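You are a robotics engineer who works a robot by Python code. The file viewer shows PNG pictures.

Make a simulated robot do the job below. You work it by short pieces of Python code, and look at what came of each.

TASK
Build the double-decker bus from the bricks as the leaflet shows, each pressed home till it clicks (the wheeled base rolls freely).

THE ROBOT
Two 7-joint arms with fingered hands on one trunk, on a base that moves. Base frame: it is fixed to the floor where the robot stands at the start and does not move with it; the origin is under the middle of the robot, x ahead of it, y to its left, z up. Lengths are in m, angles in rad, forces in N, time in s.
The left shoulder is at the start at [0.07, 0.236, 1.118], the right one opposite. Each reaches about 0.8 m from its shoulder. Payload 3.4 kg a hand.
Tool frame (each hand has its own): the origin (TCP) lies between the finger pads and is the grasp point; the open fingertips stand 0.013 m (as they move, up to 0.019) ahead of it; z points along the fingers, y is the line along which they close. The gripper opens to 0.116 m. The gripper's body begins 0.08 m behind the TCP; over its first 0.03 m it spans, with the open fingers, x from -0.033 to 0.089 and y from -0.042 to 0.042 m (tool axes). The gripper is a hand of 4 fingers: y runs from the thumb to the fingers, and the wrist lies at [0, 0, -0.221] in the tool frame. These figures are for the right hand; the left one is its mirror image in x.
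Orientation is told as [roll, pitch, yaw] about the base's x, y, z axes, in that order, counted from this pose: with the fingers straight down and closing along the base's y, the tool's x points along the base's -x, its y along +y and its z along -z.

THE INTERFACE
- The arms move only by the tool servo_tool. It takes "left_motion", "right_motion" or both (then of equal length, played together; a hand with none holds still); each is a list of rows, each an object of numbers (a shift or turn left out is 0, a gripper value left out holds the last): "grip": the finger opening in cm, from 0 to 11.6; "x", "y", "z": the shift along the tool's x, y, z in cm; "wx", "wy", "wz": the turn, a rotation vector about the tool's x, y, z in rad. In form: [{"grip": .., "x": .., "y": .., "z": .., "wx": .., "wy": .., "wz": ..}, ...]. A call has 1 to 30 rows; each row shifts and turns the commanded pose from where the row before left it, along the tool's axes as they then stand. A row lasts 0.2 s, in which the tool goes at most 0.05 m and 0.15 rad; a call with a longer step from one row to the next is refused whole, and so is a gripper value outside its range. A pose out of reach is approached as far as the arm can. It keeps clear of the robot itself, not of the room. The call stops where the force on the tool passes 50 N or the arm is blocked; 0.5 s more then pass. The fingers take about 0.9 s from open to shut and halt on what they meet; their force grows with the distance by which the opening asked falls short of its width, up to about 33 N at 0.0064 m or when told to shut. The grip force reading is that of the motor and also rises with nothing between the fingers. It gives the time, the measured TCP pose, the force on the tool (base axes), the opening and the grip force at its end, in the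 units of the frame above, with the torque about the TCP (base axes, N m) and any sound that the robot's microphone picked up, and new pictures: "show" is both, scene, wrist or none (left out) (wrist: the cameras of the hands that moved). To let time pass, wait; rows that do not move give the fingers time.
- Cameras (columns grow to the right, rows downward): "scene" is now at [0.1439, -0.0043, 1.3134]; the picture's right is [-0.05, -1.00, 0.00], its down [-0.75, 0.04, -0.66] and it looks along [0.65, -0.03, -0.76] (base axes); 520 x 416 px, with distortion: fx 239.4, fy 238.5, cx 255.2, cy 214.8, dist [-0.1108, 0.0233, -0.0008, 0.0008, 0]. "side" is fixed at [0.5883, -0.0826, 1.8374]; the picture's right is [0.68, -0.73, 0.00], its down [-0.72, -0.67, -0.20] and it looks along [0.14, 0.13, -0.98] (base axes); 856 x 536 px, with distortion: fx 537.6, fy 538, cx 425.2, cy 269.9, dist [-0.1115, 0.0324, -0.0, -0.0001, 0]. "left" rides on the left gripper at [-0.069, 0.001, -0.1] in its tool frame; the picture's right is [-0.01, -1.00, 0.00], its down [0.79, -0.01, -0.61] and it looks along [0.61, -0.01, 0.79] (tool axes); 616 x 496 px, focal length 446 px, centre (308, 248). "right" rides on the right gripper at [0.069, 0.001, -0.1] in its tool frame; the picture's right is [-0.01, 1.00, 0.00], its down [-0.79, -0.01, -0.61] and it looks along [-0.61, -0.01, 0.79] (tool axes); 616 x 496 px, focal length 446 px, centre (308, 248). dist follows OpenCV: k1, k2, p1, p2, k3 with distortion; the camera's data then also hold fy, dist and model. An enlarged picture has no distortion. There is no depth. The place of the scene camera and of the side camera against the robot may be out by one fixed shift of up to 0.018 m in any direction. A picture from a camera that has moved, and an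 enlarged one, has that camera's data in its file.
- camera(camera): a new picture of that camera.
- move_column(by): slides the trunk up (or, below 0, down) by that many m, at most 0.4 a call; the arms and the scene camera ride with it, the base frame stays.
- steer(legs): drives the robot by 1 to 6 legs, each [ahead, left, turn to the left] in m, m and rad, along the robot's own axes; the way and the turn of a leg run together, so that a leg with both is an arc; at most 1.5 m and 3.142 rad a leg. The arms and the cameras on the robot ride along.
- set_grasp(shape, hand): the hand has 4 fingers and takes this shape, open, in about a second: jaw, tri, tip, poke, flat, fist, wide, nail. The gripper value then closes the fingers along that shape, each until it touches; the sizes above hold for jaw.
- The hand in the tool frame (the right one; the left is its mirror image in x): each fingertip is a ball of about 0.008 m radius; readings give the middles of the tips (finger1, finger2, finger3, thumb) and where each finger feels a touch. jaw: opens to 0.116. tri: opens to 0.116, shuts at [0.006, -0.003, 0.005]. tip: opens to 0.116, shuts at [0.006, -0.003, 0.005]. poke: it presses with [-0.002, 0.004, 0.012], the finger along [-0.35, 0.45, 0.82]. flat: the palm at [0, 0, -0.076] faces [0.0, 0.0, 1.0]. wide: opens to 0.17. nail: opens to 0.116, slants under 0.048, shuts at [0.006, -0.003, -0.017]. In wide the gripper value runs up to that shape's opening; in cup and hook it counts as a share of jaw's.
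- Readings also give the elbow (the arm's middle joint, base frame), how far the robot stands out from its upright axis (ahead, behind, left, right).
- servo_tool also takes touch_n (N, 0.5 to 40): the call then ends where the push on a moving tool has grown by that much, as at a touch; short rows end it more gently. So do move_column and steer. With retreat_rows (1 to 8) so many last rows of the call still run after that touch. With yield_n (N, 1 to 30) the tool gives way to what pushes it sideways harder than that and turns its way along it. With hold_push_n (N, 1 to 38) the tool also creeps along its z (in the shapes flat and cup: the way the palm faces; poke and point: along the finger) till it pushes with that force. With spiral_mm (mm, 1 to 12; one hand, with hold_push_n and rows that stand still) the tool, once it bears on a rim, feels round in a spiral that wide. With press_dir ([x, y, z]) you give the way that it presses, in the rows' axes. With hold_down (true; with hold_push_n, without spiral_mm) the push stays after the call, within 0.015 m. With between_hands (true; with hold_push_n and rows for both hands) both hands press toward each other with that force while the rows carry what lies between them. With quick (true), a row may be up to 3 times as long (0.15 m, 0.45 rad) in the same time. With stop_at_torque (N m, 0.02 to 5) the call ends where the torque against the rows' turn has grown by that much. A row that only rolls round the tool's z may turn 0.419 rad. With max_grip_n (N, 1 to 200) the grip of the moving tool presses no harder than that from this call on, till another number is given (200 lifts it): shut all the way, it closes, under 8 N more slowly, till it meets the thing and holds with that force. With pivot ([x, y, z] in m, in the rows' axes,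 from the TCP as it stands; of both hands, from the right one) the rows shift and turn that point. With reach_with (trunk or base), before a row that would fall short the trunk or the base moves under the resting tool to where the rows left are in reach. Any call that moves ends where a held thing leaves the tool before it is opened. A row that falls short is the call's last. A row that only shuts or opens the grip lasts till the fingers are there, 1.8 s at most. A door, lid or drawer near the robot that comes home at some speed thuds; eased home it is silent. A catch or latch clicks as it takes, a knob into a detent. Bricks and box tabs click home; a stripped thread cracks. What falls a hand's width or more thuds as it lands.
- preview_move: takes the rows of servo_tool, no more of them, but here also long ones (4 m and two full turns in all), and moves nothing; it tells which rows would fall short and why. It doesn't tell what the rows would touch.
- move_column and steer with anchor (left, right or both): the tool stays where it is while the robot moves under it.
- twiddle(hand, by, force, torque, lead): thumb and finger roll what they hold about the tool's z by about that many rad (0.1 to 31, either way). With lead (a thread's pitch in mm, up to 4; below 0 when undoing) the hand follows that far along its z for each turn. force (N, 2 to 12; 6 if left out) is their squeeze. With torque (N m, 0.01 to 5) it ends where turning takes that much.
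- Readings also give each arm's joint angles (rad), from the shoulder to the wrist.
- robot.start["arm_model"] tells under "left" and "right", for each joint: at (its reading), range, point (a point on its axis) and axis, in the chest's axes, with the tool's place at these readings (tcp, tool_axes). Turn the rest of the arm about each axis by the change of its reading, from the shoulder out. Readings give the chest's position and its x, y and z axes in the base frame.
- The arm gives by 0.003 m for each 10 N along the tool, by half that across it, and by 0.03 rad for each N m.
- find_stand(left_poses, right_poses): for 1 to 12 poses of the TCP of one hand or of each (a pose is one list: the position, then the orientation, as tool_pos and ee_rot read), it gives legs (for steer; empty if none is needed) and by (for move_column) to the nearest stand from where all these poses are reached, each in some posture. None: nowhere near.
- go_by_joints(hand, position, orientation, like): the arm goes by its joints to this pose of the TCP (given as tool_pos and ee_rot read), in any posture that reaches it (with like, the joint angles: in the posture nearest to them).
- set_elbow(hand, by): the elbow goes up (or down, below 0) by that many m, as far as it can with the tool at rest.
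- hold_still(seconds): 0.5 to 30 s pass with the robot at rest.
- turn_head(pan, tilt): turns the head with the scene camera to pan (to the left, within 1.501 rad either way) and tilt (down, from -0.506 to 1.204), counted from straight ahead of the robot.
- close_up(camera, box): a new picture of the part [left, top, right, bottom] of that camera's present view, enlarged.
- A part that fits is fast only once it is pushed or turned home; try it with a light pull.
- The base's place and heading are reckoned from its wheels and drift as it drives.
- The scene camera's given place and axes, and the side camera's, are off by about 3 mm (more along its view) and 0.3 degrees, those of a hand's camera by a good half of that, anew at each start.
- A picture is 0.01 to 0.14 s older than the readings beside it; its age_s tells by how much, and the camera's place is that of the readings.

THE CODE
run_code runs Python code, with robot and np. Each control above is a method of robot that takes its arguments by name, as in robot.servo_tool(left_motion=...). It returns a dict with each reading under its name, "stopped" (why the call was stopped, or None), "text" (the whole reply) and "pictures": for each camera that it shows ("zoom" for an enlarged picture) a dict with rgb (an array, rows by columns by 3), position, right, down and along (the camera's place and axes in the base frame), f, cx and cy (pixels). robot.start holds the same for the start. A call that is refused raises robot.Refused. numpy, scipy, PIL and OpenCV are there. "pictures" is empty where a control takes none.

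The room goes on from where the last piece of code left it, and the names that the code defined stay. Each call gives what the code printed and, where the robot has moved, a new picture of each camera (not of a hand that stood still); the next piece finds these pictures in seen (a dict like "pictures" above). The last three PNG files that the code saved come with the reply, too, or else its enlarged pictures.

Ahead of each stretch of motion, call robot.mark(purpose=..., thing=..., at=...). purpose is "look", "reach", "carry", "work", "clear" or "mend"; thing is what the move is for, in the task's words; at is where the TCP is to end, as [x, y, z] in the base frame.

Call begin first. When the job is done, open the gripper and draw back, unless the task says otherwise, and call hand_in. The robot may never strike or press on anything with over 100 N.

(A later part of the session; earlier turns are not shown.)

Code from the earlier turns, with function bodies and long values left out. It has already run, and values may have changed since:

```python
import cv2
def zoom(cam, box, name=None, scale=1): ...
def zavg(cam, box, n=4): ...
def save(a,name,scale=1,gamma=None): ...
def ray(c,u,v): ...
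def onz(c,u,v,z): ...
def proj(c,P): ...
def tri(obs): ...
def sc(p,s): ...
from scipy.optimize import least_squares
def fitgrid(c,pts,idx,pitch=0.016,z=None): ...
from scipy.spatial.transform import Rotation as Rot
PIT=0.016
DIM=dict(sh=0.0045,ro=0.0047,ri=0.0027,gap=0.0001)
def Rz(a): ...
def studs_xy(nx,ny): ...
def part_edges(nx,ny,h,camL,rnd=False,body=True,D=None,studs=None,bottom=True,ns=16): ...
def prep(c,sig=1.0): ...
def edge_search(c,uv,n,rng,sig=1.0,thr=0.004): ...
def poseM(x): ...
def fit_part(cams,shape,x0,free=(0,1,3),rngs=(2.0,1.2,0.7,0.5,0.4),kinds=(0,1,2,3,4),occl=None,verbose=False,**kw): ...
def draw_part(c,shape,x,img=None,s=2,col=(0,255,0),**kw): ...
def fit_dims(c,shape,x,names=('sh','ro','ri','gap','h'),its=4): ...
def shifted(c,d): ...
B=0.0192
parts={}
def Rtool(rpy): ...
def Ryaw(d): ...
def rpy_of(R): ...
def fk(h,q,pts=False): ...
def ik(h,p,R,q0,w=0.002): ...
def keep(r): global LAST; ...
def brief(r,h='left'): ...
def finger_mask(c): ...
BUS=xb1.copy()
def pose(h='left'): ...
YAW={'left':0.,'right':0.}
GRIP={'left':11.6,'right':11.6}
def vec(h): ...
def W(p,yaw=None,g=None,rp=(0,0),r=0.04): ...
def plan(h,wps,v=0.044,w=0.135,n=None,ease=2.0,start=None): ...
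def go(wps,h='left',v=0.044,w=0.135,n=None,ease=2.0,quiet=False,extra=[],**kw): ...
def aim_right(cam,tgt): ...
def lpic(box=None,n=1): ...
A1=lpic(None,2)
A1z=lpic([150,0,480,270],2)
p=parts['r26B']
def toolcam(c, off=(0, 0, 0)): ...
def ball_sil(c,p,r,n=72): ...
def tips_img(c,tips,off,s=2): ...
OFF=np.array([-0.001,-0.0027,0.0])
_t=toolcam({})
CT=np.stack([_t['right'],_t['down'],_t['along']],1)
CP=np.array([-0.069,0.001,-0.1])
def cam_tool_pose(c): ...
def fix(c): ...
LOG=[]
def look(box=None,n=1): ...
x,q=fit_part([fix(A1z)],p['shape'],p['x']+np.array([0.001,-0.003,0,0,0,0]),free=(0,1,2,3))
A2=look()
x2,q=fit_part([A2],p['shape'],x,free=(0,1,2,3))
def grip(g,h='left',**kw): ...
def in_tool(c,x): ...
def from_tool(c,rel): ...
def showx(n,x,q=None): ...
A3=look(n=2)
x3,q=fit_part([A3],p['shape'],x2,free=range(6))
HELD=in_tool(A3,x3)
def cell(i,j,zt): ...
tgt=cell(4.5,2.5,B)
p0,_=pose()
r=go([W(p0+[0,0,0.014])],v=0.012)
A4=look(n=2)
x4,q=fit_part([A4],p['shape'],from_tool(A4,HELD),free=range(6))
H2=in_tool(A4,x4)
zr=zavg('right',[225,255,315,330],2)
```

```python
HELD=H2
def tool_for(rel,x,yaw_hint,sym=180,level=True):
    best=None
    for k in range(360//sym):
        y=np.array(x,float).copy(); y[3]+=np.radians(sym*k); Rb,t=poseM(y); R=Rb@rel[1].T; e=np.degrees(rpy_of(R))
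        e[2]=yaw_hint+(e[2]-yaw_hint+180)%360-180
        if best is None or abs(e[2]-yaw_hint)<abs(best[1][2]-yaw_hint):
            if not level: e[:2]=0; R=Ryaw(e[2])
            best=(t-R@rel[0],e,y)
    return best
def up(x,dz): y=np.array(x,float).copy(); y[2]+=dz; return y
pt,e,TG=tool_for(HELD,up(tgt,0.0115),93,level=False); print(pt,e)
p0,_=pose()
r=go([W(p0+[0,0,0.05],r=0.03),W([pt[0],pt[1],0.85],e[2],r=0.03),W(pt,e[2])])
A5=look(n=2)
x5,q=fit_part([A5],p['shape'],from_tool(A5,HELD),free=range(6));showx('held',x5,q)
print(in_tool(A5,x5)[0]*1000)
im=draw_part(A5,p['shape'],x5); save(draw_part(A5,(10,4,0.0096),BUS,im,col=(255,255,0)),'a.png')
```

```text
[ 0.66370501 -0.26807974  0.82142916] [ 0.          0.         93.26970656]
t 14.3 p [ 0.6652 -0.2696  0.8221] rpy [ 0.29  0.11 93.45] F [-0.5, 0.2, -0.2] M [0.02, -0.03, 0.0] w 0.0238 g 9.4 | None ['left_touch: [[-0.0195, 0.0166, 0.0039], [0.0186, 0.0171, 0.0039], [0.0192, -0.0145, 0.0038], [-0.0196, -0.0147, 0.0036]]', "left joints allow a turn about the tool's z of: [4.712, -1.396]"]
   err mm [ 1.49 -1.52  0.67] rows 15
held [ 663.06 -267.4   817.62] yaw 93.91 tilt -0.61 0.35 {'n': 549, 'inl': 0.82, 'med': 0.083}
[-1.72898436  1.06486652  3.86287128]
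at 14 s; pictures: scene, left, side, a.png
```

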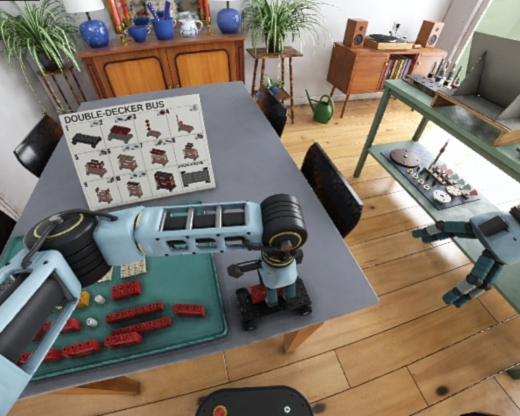

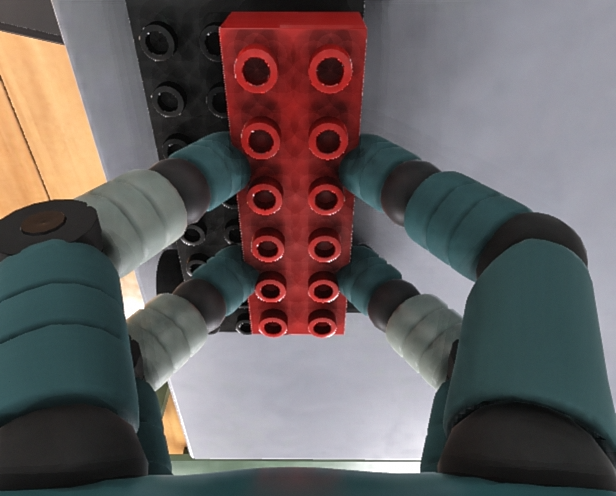

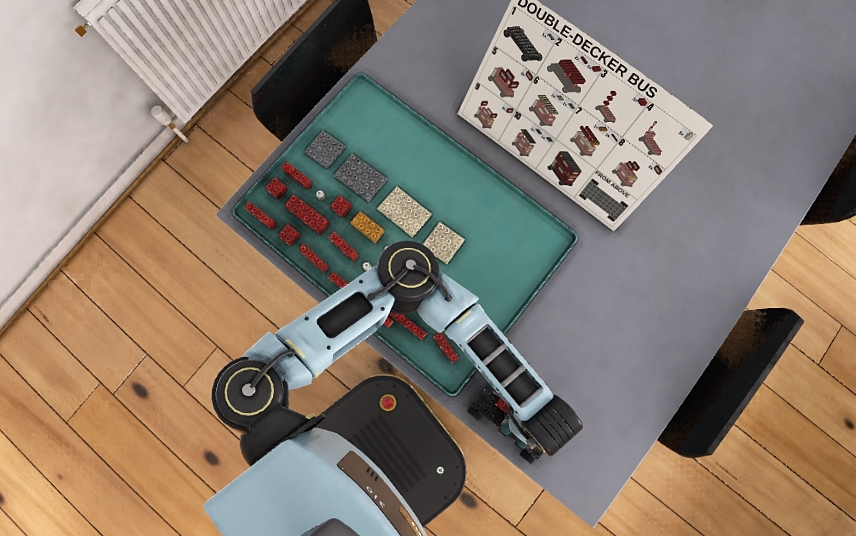

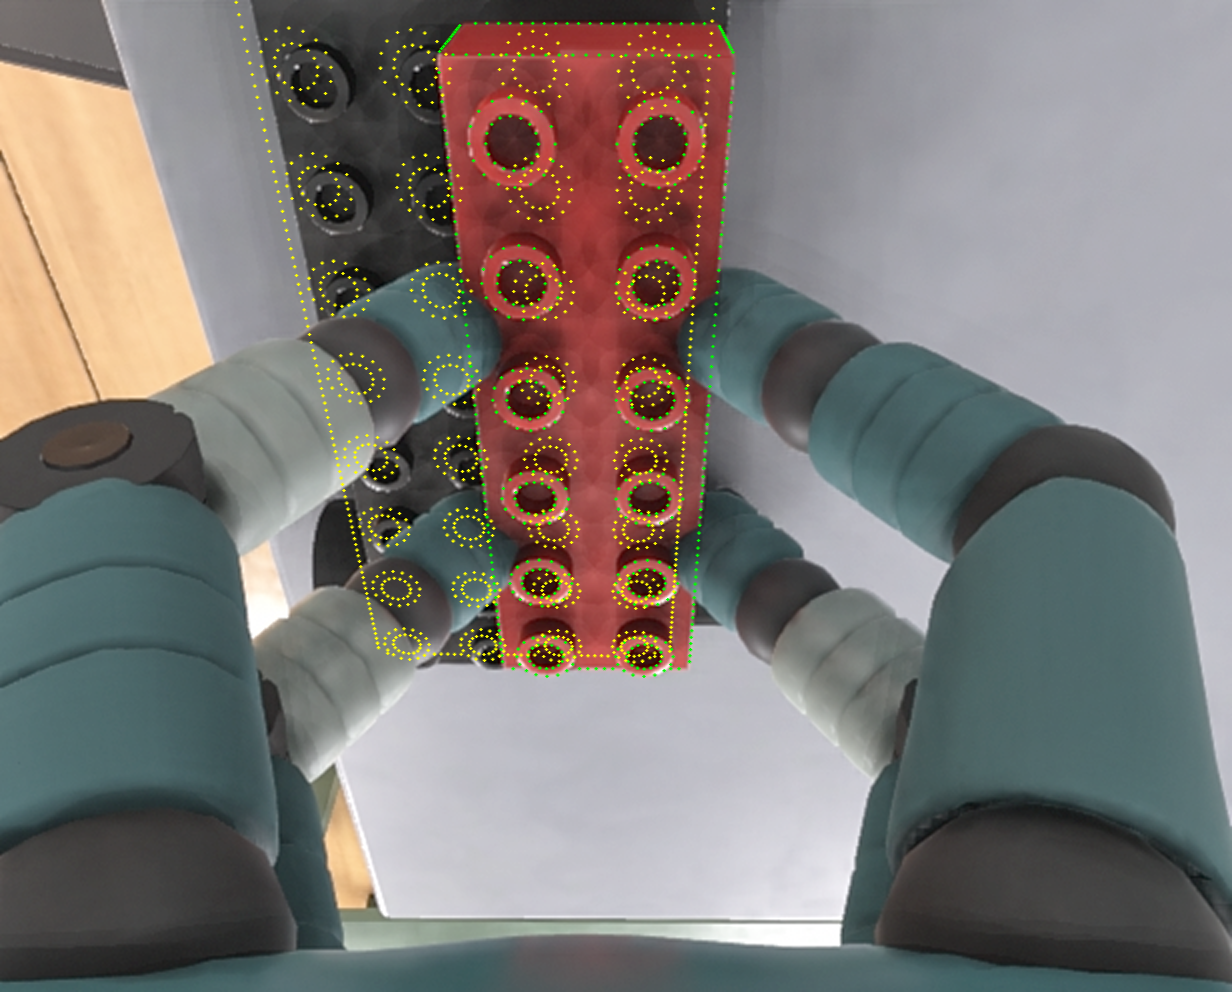

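```python
def finger_chain(tip,side,x0):
    root=np.array([x0,side*0.028,-0.073]); tip=np.array(tip,float); d=tip-root; L=np.linalg.norm(d); u=d/L
    L1,L2=0.042,0.0465; a=min((L1*L1-L2*L2+L*L)/(2*L),L1); hh=np.sqrt(max(L1*L1-a*a,0))
    o=np.array([0,side,0.]); o-=u*(u@o); o/=np.linalg.norm(o)
    mid=root+u*a+o*hh; dj=mid+(tip-mid)*0.62+o*0.0015
    return [(root,0.0118),(mid,0.0112),(dj,0.0088),(tip,0.008)]
def hand_balls(tips,n=6):
    out=[]
    for tip,side,x0 in zip(tips,(1,1,-1,-1),(-0.019,0.019,0.019,-0.019)):
        ch=finger_chain(tip,side,x0)
        for (a,ra),(b,rb) in zip(ch[:-1],ch[1:]):
            for t in np.linspace(0,1,n): out.append((*(a+(b-a)*t),ra+(rb-ra)*t))
    return np.array(out)
def hand_mask(c,tips,grow=0.0012):
    tc=toolcam(c,OFF); m=np.zeros(c['rgb'].shape[:2],np.uint8)
    for b in hand_balls(tips,10):
        cv2.fillConvexPoly(m,proj(tc,ball_sil(tc,b[:3],b[3]+grow,24)).round().astype(np.int32),1)
    v=(470-248)/445.7*c['f']+c['cy']; m[max(0,int(v)):]=1
    return m>0
def jaw_tips(w): y=w/2+0.008; return [[-0.019,y,0.005],[0.019,y,0.005],[0.019,-y,0.005],[-0.019,-y,0.005]]
def mask_img(c,m):
    im=c['rgb'].copy(); cs,_=cv2.findContours(m.astype(np.uint8),cv2.RETR_LIST,cv2.CHAIN_APPROX_NONE); cv2.drawContours(im,cs,-1,(255,255,0),1); return im
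save(np.hstack([mask_img(A5,hand_mask(A5,jaw_tips(0.0238),0)),mask_img(A1,hand_mask(A1,jaw_tips(0.048),0))]),'a.png',1.3)
```

```text
at 14 s; pictures: a.png
```

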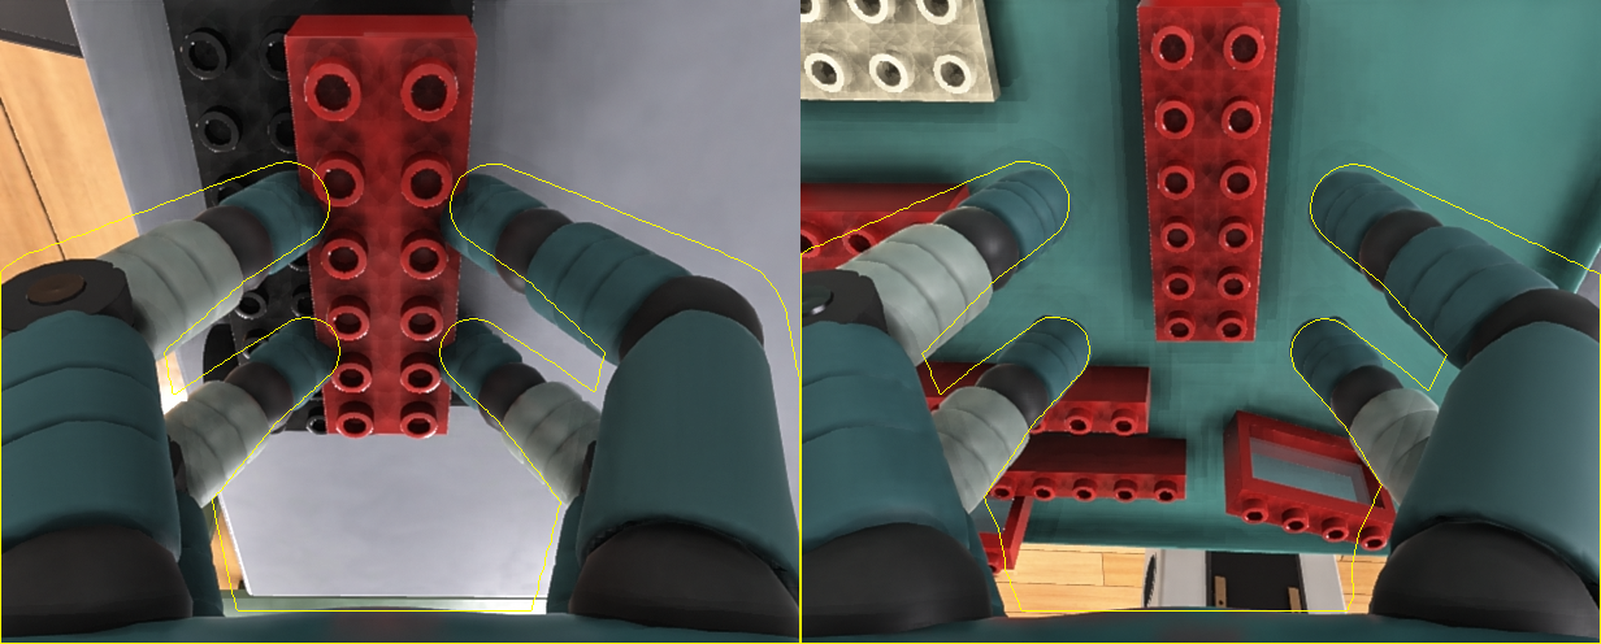

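```python
# bus model: (shape, i, j, top height over deck, turned?)
PLACED=[((10,4,0.0096),4.5,1.5,0.0,0)]
def part_in_bus(e): 
    shp,i,j,zt,rot=e; return Rz(np.pi/2*rot),np.array([(i-4.5)*PIT,(j-1.5)*PIT,zt])
def hit_box(P,cam,R,t,shape,grow=0.0,top=0.0):
    a=(P-t)@R; d=(cam-P)@R; d=np.where(np.abs(d)<1e-9,1e-9,d)
    lo=np.array([-shape[0]*PIT/2-grow,-shape[1]*PIT/2-grow,-shape[2]-grow]); hi=np.array([shape[0]*PIT/2+grow,shape[1]*PIT/2+grow,top+grow])
    t0=(lo-a)/d;t1=(hi-a)/d; tn=np.minimum(t0,t1).max(1); tf=np.maximum(t0,t1).min(1)
    return (tf>np.maximum(tn,0))&(tn<1)
def hit_studs(P,cam,R,t,shape,grow=0.0004):
    a=(P-t)@R; d=(cam-P)@R; s=studs_xy(shape[0],shape[1]); out=np.zeros(len(P),bool)
    for f in (0.2,0.6,1.0):
        k=(DIM['sh']*f-a[:,2])/d[:,2]; q=a[:,:2]+d[:,:2]*k[:,None]
        out|=(k>0.002)&(k<1)&(np.min(np.linalg.norm(q[:,None]-s[None],axis=2),1)<DIM['ro']+grow)
    return out
def bus_edges(c,x,held=None,placed=None,only=None):
    placed=placed or PLACED; Rb,tb=poseM(x); cam=Rb.T@(c['position']-tb); A=[]
    for k,e in enumerate(placed):
        if only is not None and k not in only: continue
        R,t=part_in_bus(e); shp=e[0]
        P,T,K=part_edges(shp[0],shp[1],shp[2],R.T@(cam-t),len(shp)>3); P=P@R.T+t;T=T@R.T; m=np.ones(len(P),bool)
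        for k2,e2 in enumerate(placed):
            if k2!=k:
                R2,t2=part_in_bus(e2); m&=~hit_box(P,cam,R2,t2,e2[0],0.0005); 
                if m.any(): m[m]&=~hit_studs(P[m],cam,R2,t2,e2[0])
        A.append((P[m],T[m],K[m]))
    P,T,K=[np.concatenate(v) for v in zip(*A)]
    if held is not None:
        R2,t2=poseM(held[1]); Wp=P@Rb.T+tb; m=~hit_box(Wp,c['position'],R2,t2,held[0],0.001)&~hit_studs(Wp,c['position'],R2,t2,held[0],0.001); P,T,K=P[m],T[m],K[m]
    return P,T,K
def fit_edges(cams,edgefun,x0,free,rngs,kinds=(0,1,2,3,4),prior=None):
    x=np.array(x0,float).copy(); free=list(free)
    for rg in rngs:
        obs=[]
        for c in cams:
            R,t=poseM(x); P,T,K=edgefun(c,x); m=np.isin(K,kinds); P,T,K=P[m],T[m],K[m]
            Wp=P@R.T+t; dist=(Wp-c['position'])@c['along']; m=dist>0.02; P,T,K,Wp,dist=P[m],T[m],K[m],Wp[m],dist[m]
            if not len(P): continue
            uv=proj(c,Wp); d=proj(c,Wp+(T@R.T)*1e-4)-uv; d/=np.linalg.norm(d,axis=1,keepdims=True)+1e-12
            H,Wd=c['rgb'].shape[:2]; m=(uv[:,0]>2)&(uv[:,0]<Wd-3)&(uv[:,1]>2)&(uv[:,1]<H-3)
            if 'mask' in c: m[m]&=~c['mask'][uv[m,1].round().astype(int),uv[m,0].round().astype(int)]
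            if m.sum()<3: continue
            P,K,uv,d,dist=P[m],K[m],uv[m],d[m],dist[m]
            n=np.stack([-d[:,1],d[:,0]],1); ppm=c['f']/np.median(dist)/1000
            off,ok,b=edge_search(c,uv,n,max(rg*ppm,1.5),sig=1.0 if ppm<8 else 1.6,thr=0.003)
            obs.append((c,P[ok],n[ok],uv[ok]+n[ok]*off[ok,None],ppm,np.sqrt(np.clip(b[ok]/0.03,0.1,1)),len(P)))
        def res(v):
            y=x.copy();y[free]=v;R,t=poseM(y)
            o=[((proj(c,P@R.T+t)-q)*n).sum(1)/ppm*w for c,P,n,q,ppm,w,_ in obs]
            return np.concatenate(o)
        r=least_squares(res,x[free],loss='cauchy',f_scale=max(rg*0.3,0.08),x_scale=[0.001 if f<3 else 0.03 for f in free])
        x[free]=r.x
    e=np.abs(r.fun); sd=np.sqrt(np.diag(np.linalg.pinv(r.jac.T@r.jac)))*0.3
    return x,dict(n=len(e),inl=round(float((e<0.2).sum()/sum(o[-1] for o in obs)),2),med=round(float(np.median(e)),3),sd=[round(float(s*(1000 if f<3 else 57.3)),2) for s,f in zip(sd,free)])
def fit_bus(cams,x0,held=None,free=(0,1,2,3),rngs=(2,1.2,0.7,0.5,0.4),only=None,kinds=(0,1,2,3,4)):
    return fit_edges(cams,lambda c,x:bus_edges(c,x,held,only=only),x0,free,rngs,kinds)
def fit_held(cams,shape,x0,free=range(6),rngs=(1.5,1.0,0.6,0.4),kinds=(0,1,2,3,4),occ=None):
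    def ef(c,x):
        R,t=poseM(x); P,T,K=part_edges(shape[0],shape[1],shape[2],R.T@(c['position']-t),len(shape)>3,ns=24)
        if occ:
            m=np.ones(len(P),bool); Wp=P@R.T+t
            for s2,x2 in occ: m&=~hit_box(Wp,c['position'],*poseM(x2),s2,0.0005)
            P,T,K=P[m],T[m],K[m]
        return P,T,K
    return fit_edges(cams,ef,x0,free,rngs,kinds)
def draw_bus(c,x,held=None,img=None,s=2,col=(255,255,0),gam=0.6):
    if img is None: img=cv2.resize((255*(c['rgb']/255.)**gam).astype(np.uint8),None,fx=s,fy=s,interpolation=cv2.INTER_CUBIC)
    R,t=poseM(x);P,T,K=bus_edges(c,x,held); H,Wd=c['rgb'].shape[:2]
    for u,v in proj(c,P@R.T+t):
        if 0<=u<Wd-1 and 0<=v<H-1 and not ('mask' in c and c['mask'][int(v),int(u)]): cv2.circle(img,(int(round(((u+.5)*s-.5)*4)),int(round(((v+.5)*s-.5)*4))),4,col,-1,cv2.LINE_AA,2)
    if held is not None: img=draw_part(c,held[0],held[1],img,s)
    return img
def world_mask(c,tips,grow=0.002):
    p,R=pose('left'); m=np.zeros(c['rgb'].shape[:2],np.uint8)
    for b in hand_balls(tips,10):
        cv2.fillConvexPoly(m,np.clip(proj(c,ball_sil(c,p+R@b[:3],b[3]+grow,24)),-5000,5000).round().astype(np.int32),1)
    return m>0
def rel_to_cell(xh,xbus,i,j,zt,rot=0,sym=180):
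    R,t=poseM(xbus); d=R.T@(xh[:3]-t)-np.array([(i-4.5)*PIT,(j-1.5)*PIT,zt])
    dy=(np.degrees(xh[3]-xbus[3])-90*rot+sym/2)%sym-sym/2
    return d,dy
tips=jaw_tips(0.0238); shp=p['shape']
Z1=look([130,0,390,210],3); Z2=look([140,170,390,370],3)
for c in (A5,Z1,Z2): c['mask']=hand_mask(c,tips)
xh,q=fit_held([Z1,Z2],shp,x5);showx('held',xh,q)
xB,q=fit_bus([Z1,Z2],BUS+np.array([0.002,-0.002,0,0,0,0]),(shp,xh));showx('bus',xB,q)
d,dy=rel_to_cell(xh,xB,4.5,2.5,B);print(d*1000,dy)
save(np.hstack([draw_bus(Z1,xB,(shp,xh),s=1.4),draw_bus(Z2,xB,(shp,xh),s=1.4)]),'a.png')
Rr=zavg('right',[225,120,375,260],3)
save(draw_bus(Rr,xB,(shp,xh))[::-1,::-1],'b.png')
```

```text
held [ 663.18 -267.46  817.62] yaw 93.94 tilt -0.62 0.21 {'n': 769, 'inl': 0.96, 'med': 0.061, 'sd': [0.03, 0.06, 0.09, 0.05, 0.1, 0.24]}
bus [ 649.15 -269.68  787.71] yaw -86.62 tilt 0.00 0.00 {'n': 209, 'inl': 0.87, 'med': 0.076, 'sd': [0.07, 0.12, 0.19, 0.08]}
[-1.38781693 -1.87187232 10.71431718] 0.5531880253401482
at 14 s; pictures: a.png, b.png
```

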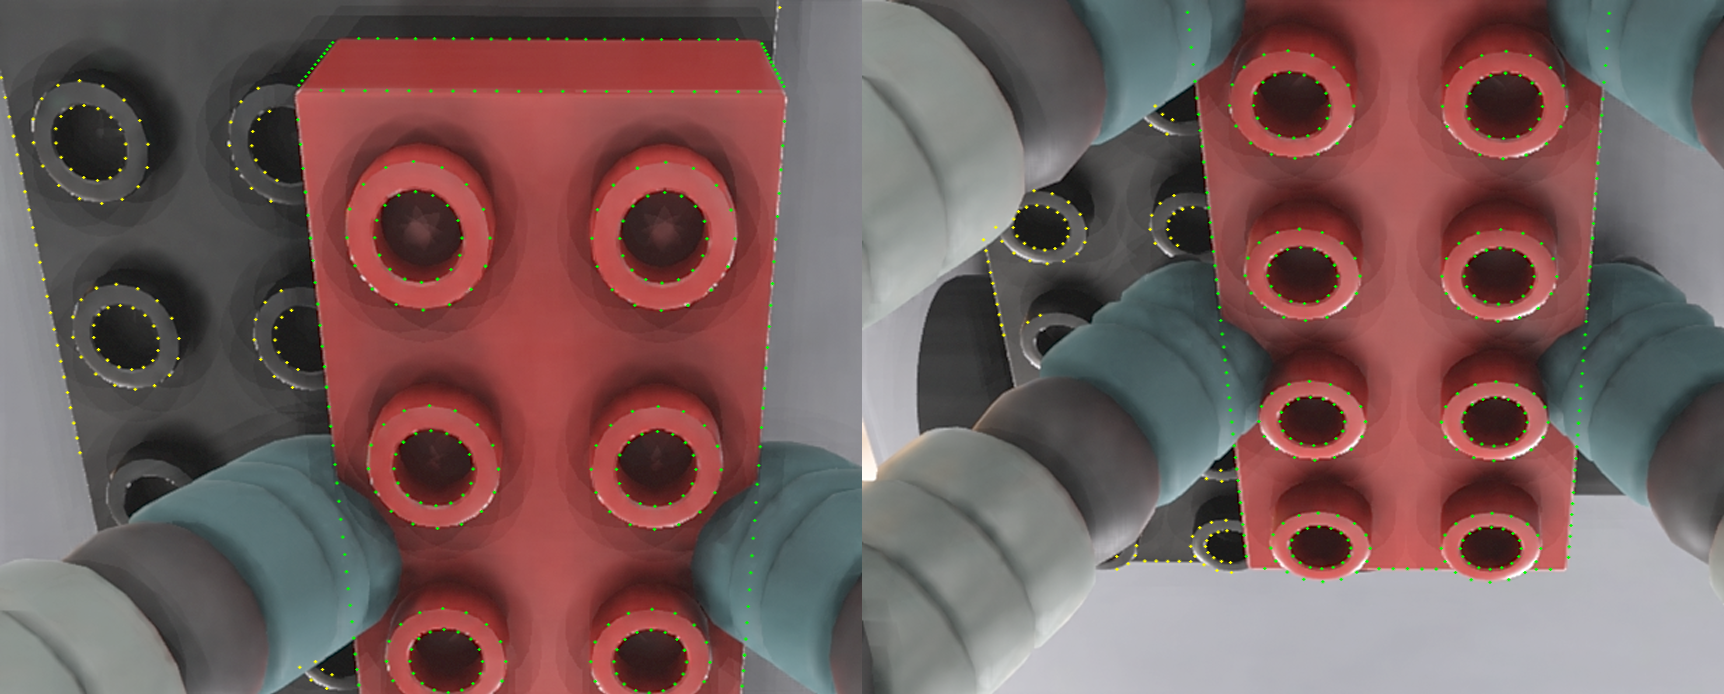

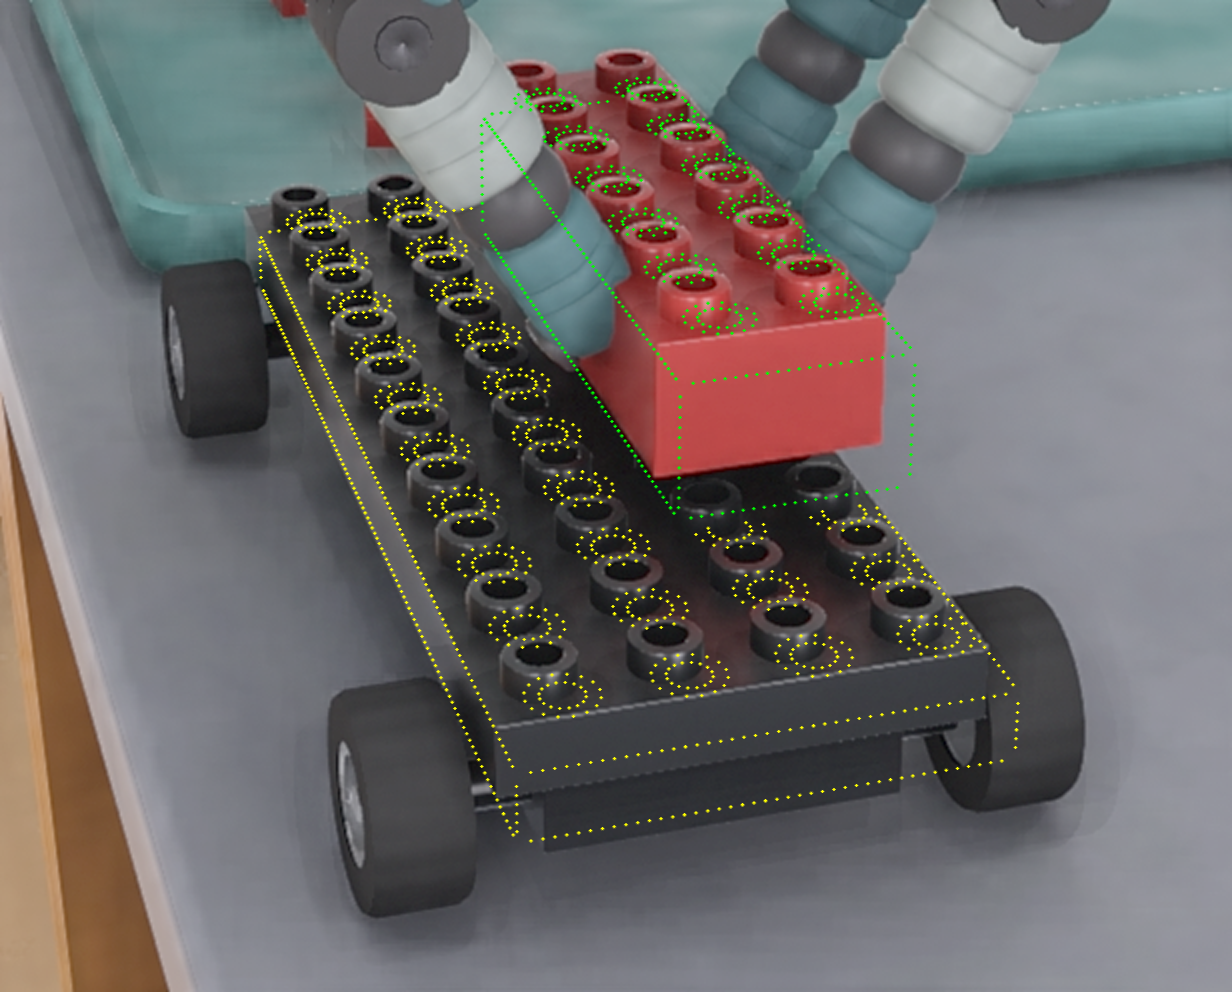

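```python
Rr['mask']=world_mask(shifted(Rr,np.array([0.0035,0,-0.004])),tips)
sh_=np.array([-0.0033,0,0.0048,0,0,0])
xhR,q=fit_held([Rr],shp,xh+sh_,free=(0,1,2,3),rngs=(2.5,1.5,1,0.6,0.4));showx('held',xhR,q)
xBR,q=fit_bus([Rr],xB+sh_,(shp,xhR),rngs=(2.5,1.5,1,0.6,0.4));showx('bus',xBR,q)
d2,dy2=rel_to_cell(xhR,xBR,4.5,2.5,B);print(d2*1000,dy2)
xhR6,q=fit_held([Rr],shp,xhR,rngs=(0.6,0.4));showx('held',xhR6,q)
xBR6,q=fit_bus([Rr],xBR,(shp,xhR),free=range(6),rngs=(0.6,0.4));showx('bus',xBR6,q)
print(rel_to_cell(xhR6,xBR6,4.5,2.5,B))
xB6,q=fit_bus([Z1,Z2],xB,(shp,xh),free=range(6),rngs=(0.6,0.4));showx('busL6',xB6,q)
save(draw_bus(Rr,xBR,(shp,xhR))[::-1,::-1],'b.png')
```

```text
held [ 662.24 -257.98  818.7 ] yaw 94.14 tilt -0.62 0.21 {'n': 464, 'inl': 0.68, 'med': 0.138, 'sd': [0.17, 0.63, 0.29, 0.1]}
bus [ 647.68 -263.14  789.7 ] yaw -86.55 tilt 0.00 0.00 {'n': 1072, 'inl': 0.81, 'med': 0.079, 'sd': [0.05, 0.24, 0.14, 0.03]}
[-4.27086363 -1.15257493  9.80329545] 0.6802661211872305
held [ 662.96 -255.22  817.46] yaw 94.20 tilt -0.06 -0.08 {'n': 465, 'inl': 0.85, 'med': 0.074, 'sd': [0.21, 0.83, 0.37, 0.09, 0.09, 0.22]}
bus [ 647.82 -262.26  789.24] yaw -86.47 tilt 0.10 0.08 {'n': 1072, 'inl': 0.84, 'med': 0.08, 'sd': [0.08, 0.4, 0.21, 0.04, 0.05, 0.08]}
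(array([-0.00614688, -0.00049764,  0.00902834]), np.float64(0.6717558740145932))
busL6 [ 649.08 -269.75  787.57] yaw -86.53 tilt -0.16 -0.33 {'n': 211, 'inl': 0.9, 'med': 0.074, 'sd': [0.15, 0.21, 0.57, 0.13, 0.3, 0.6]}
at 14 s; pictures: b.png
```

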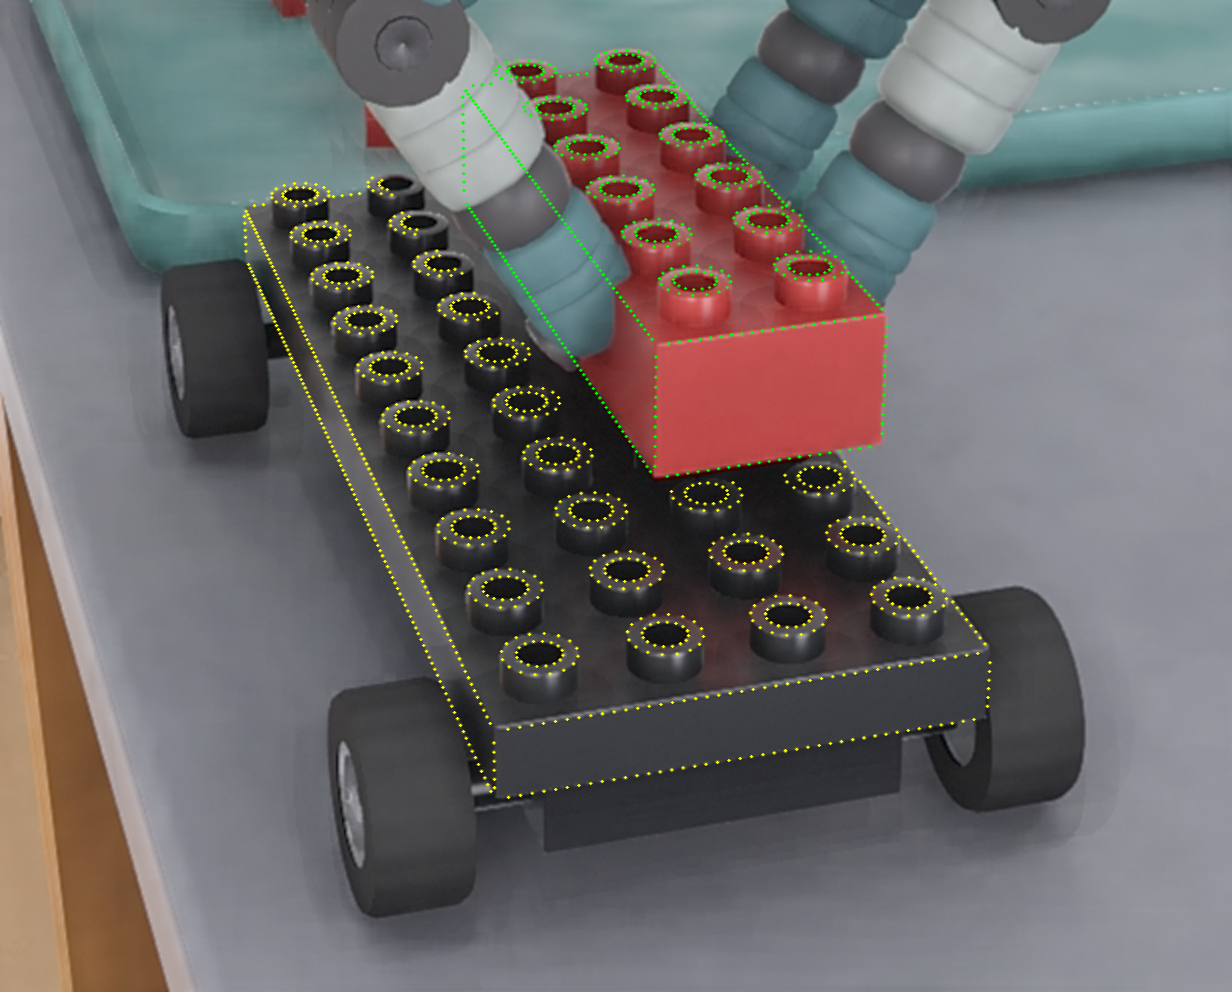

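```python
def nudge(dp,dyaw=0.0,about=None,n=2,h='left',tilt=(0,0),extra=[],quiet=False,g=None,**kw):
    p,R=pose(h); rv=np.radians([tilt[0],tilt[1],dyaw]); dp=np.array(dp,float)
    if about is not None: dp=dp+(Rot.from_rotvec(rv).as_matrix()-np.eye(3))@(p-np.array(about))
    a=R.T@dp*100/n; b=R.T@rv/n
    rows=[dict(x=float(a[0]),y=float(a[1]),z=float(a[2]),wx=float(b[0]),wy=float(b[1]),wz=float(b[2])) for _ in range(n)]
    if g is not None:
        for k,row in enumerate(rows): row['grip']=float(GRIP[h]+(g-GRIP[h])*(k+1)/n)
        GRIP[h]=g
    r=keep(robot.servo_tool(**{h+'_motion':rows+extra},**kw)); YAW[h]+=dyaw
    if not quiet: brief(r,h)
    return r
def measure(shp,cellspec,tips,boxes,n=2,sym=180,show='a.png',held_free=range(6),rngs=(2,1.2,0.7,0.5,0.4),only=None):
    global HELD,BUS,xh,CS
    CS=[look(b,n) for b in boxes]
    for c in CS: c['mask']=hand_mask(c,tips)
    xh,q=fit_held(CS,shp,from_tool(CS[0],HELD),free=held_free);showx('held',xh,q); HELD=in_tool(CS[0],xh)
    xB,q=fit_bus(CS,BUS,(shp,xh),rngs=rngs,only=only);showx('bus ',xB,q); BUS=xB
    d,dy=rel_to_cell(xh,xB,*cellspec,sym=sym); print('off along/across/up',(d*1000).round(2),'yaw',round(dy,2),'in hand',(HELD[0]*1000).round(2))
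    if show: save(np.hstack([draw_bus(c,xB,(shp,xh),s=2.6/len(CS) if len(CS)>1 else 1.6) for c in CS]),show)
    return d,dy
BUS=xB; HELD=in_tool(Z1,xh); BUSR=xBR.copy(); BUS_AT_R=xB.copy()
Rb,_=poseM(BUS)
r=nudge(-Rb@(d-np.array([0,0,0.0058])),-0.6,about=xh[:3],n=3)
BOX2=[[130,0,390,210],[140,170,390,370]]
d,dy=measure(shp,(4.5,2.5,B),tips,BOX2)
```

```text
t 15.3 p [ 0.6648 -0.2694  0.8159] rpy [ 0.29  0.11 92.82] F [-0.4, -0.1, 1.2] M [0.0, -0.02, 0.01] w 0.0238 g 9.7 | None ['left_touch: [[-0.0184, 0.0176, 0.0042], [0.0188, 0.0164, 0.0034], [0.019, -0.014, 0.0039], [-0.0191, -0.0146, 0.0034]]', "left joints allow a turn about the tool's z of: [4.712, -1.396]"]
held [ 664.39 -267.35  813.08] yaw 93.28 tilt -0.62 0.21 {'n': 769, 'inl': 0.97, 'med': 0.062, 'sd': [0.03, 0.06, 0.09, 0.05, 0.1, 0.24]}
bus  [ 648.96 -268.72  787.66] yaw -86.61 tilt 0.00 0.00 {'n': 255, 'inl': 0.86, 'med': 0.064, 'sd': [0.05, 0.08, 0.12, 0.07]}
off along/across/up [-0.46 -0.52  6.22] yaw -0.11 in hand [-1.65  0.96  3.86]
at 15 s; pictures: scene, left, side, a.png
```

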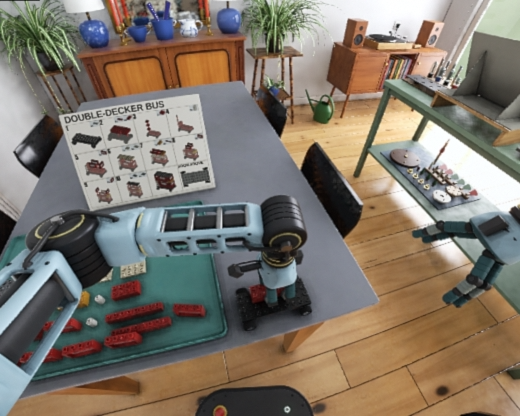

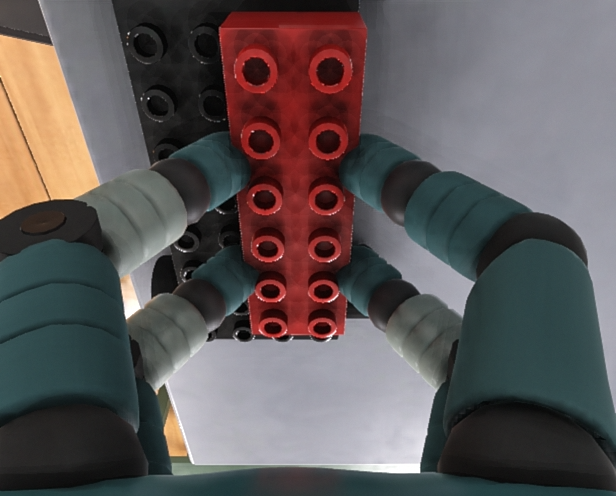

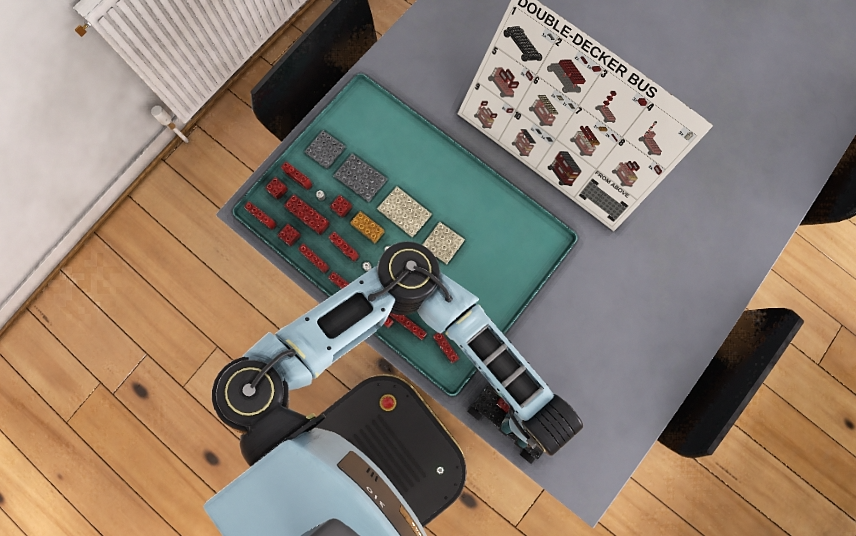

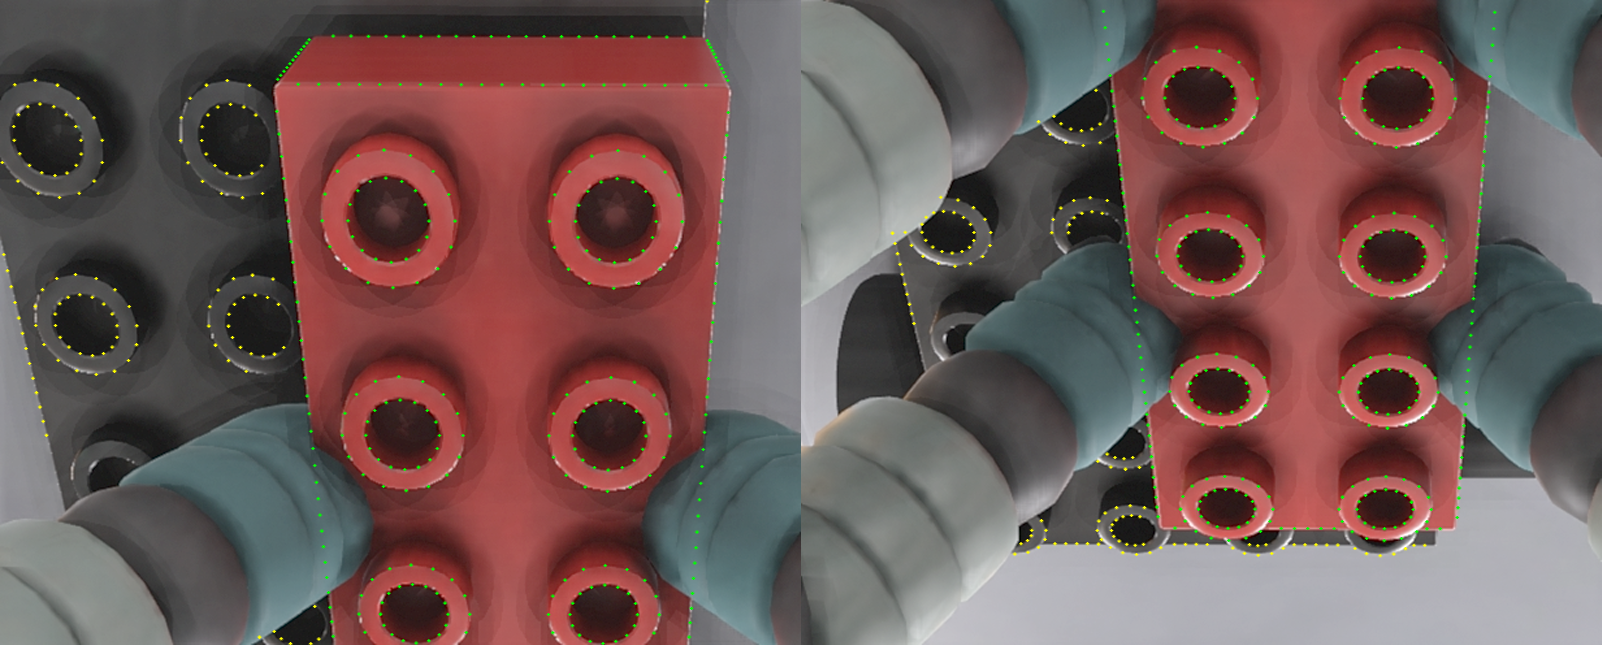

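```python
robot.mark(purpose='work',thing='red 2x6 brick',at=[float(v) for v in cell(4.5,2.5,B+0.004)[:3]])
Rb,_=poseM(BUS)
r=nudge(-Rb@np.array([d[0],d[1],0.001]),0.1,about=xh[:3],n=1,extra=[dict(z=0.15)]*7,touch_n=12)
d,dy=measure(shp,(4.5,2.5,B),tips,BOX2)
def rview(name='b.png',box=[225,120,375,260],n=1,s=1.6):
    c=zavg('right',box,n); save(c['rgb'][::-1,::-1],name,s,0.7); return c
rview();
```

```text
t 17.4 p [ 0.6664 -0.2702  0.8136] rpy [ 0.29  0.11 92.82] F [0.9, -0.1, 0.9] M [0.05, -0.06, 0.01] w 0.0241 g 11.2 | stopped in row 8 (left hand): the force on the tool changed by as much as was asked; the commanded pose now lies on the row's line, as far along as the tool got ['left_touch: [[-0.0189, 0.0163, 0.0043], [0.0192, 0.0176, 0.0036], [0.0189, -0.0148, 0.0046], [-0.0191, -0.0145, 0.0028]]', "left joints allow a turn about the tool's z of: [4.712, -1.396]", "stopped in row 8 (left hand): the force on the tool changed by as much as was asked; the commanded pose now lies on the row's line, as far along as the tool got"]
held [ 665.35 -269.01  809.62] yaw 93.31 tilt -0.35 0.08 {'n': 765, 'inl': 0.96, 'med': 0.06, 'sd': [0.03, 0.06, 0.09, 0.05, 0.1, 0.23]}
bus  [ 649.43 -269.69  787.71] yaw -86.72 tilt 0.00 0.00 {'n': 293, 'inl': 0.88, 'med': 0.065, 'sd': [0.05, 0.09, 0.12, 0.05]}
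off along/across/up [ 0.23 -0.06  2.72] yaw 0.03 in hand [-1.6   0.9   3.59]
at 17 s; pictures: scene, left, side, a.png, b.png
```

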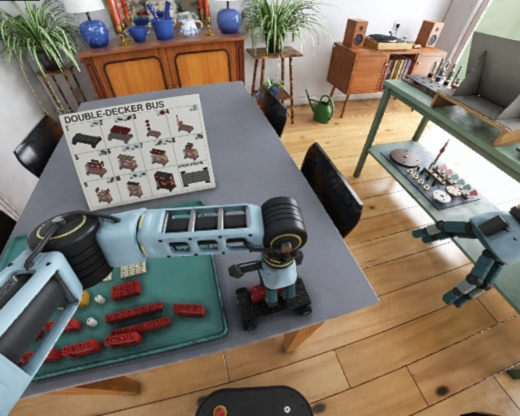

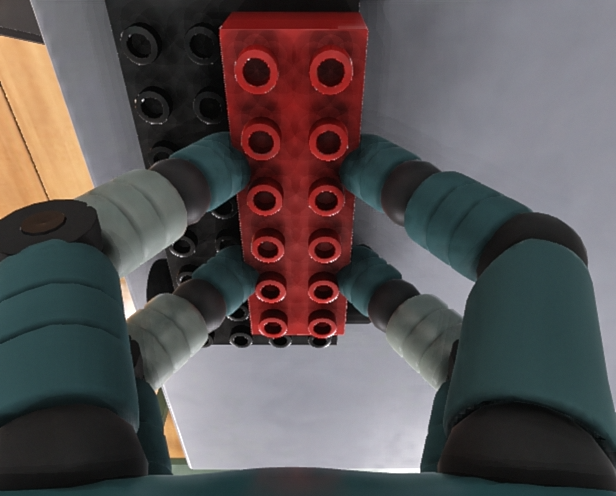

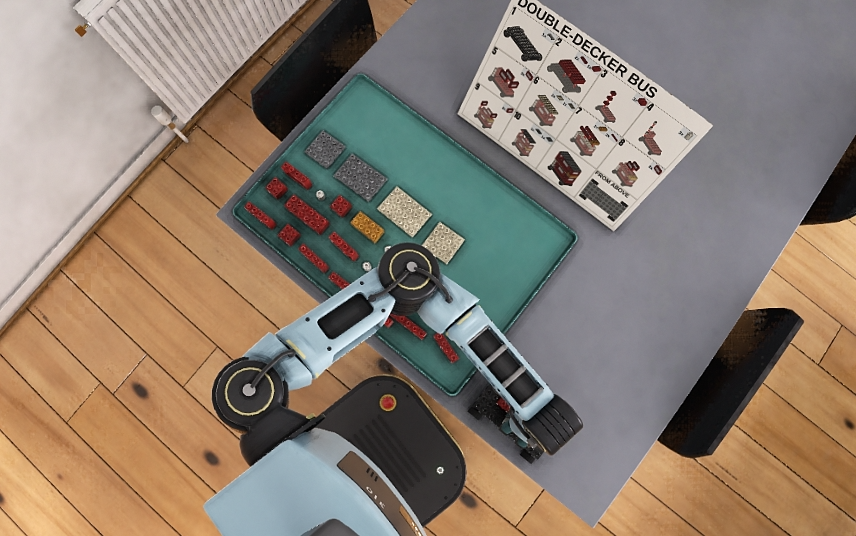

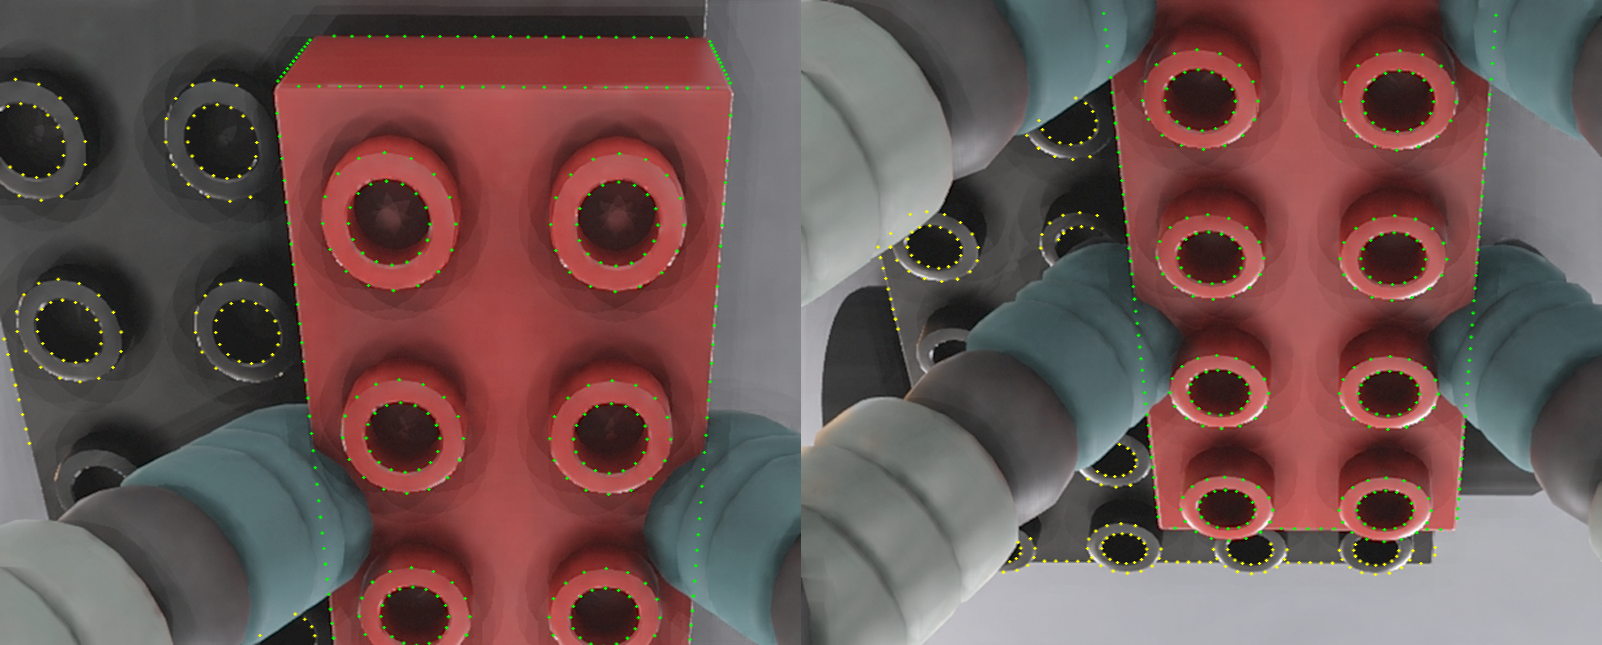

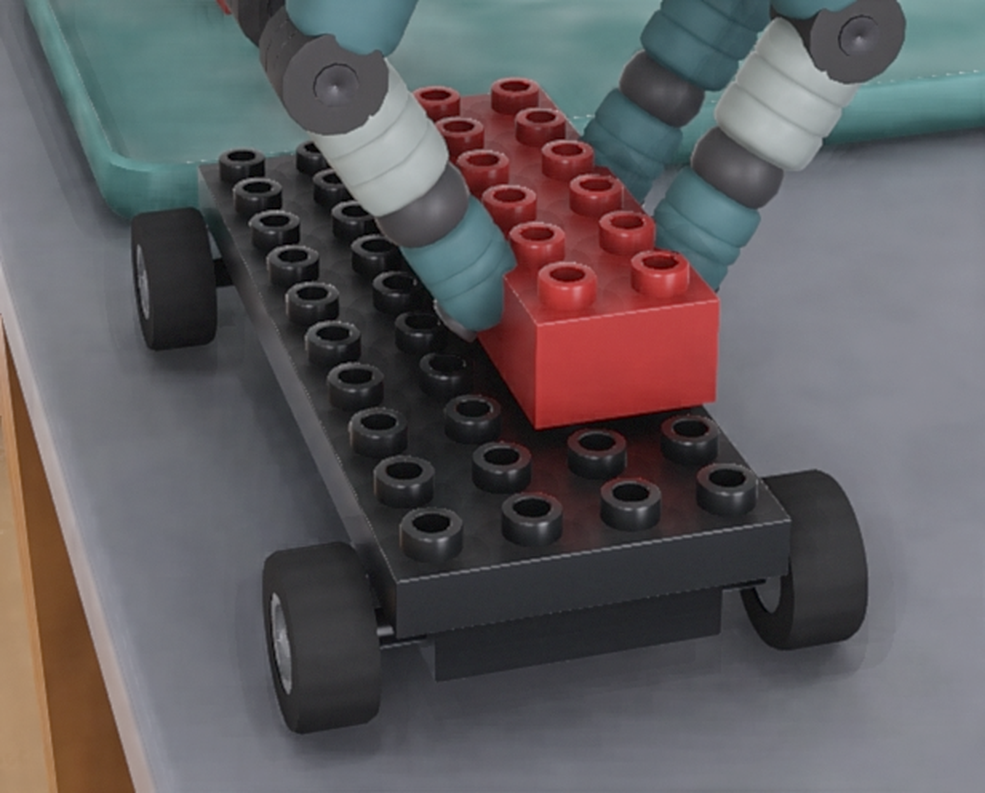

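```python
r=keep(robot.servo_tool(left_motion=[dict(z=0.0)]*6,hold_push_n=25)); brief(r)
d,dy=measure(shp,(4.5,2.5,B),tips,BOX2)
rview();
```

```text
t 19.1 p [ 0.6663 -0.2713  0.812 ] rpy [ 0.11  0.4  92.82] F [1.1, 0.0, 24.2] M [0.02, 0.02, -0.02] w 0.0249 g 14.8 | None ['left_mean force: [1.23, 0.0, 19.36]', 'left_touch: [[-0.0192, 0.0168, 0.0042], [0.0188, 0.0172, 0.0037], [0.0198, -0.0146, 0.0026], [-0.0188, -0.015, 0.0028]]', "left joints allow a turn about the tool's z of: [4.712, -1.571]"]
held [ 665.14 -269.81  808.61] yaw 93.17 tilt -0.30 0.10 {'n': 742, 'inl': 0.96, 'med': 0.06, 'sd': [0.03, 0.06, 0.09, 0.05, 0.1, 0.23]}
bus  [ 649.2  -270.46  786.9 ] yaw -86.87 tilt 0.00 0.00 {'n': 300, 'inl': 0.86, 'med': 0.063, 'sd': [0.05, 0.09, 0.11, 0.05]}
off along/across/up [ 0.22 -0.05  2.51] yaw 0.03 in hand [-1.58  0.76  1.87]
at 19 s; pictures: scene, side, a.png, b.png
```

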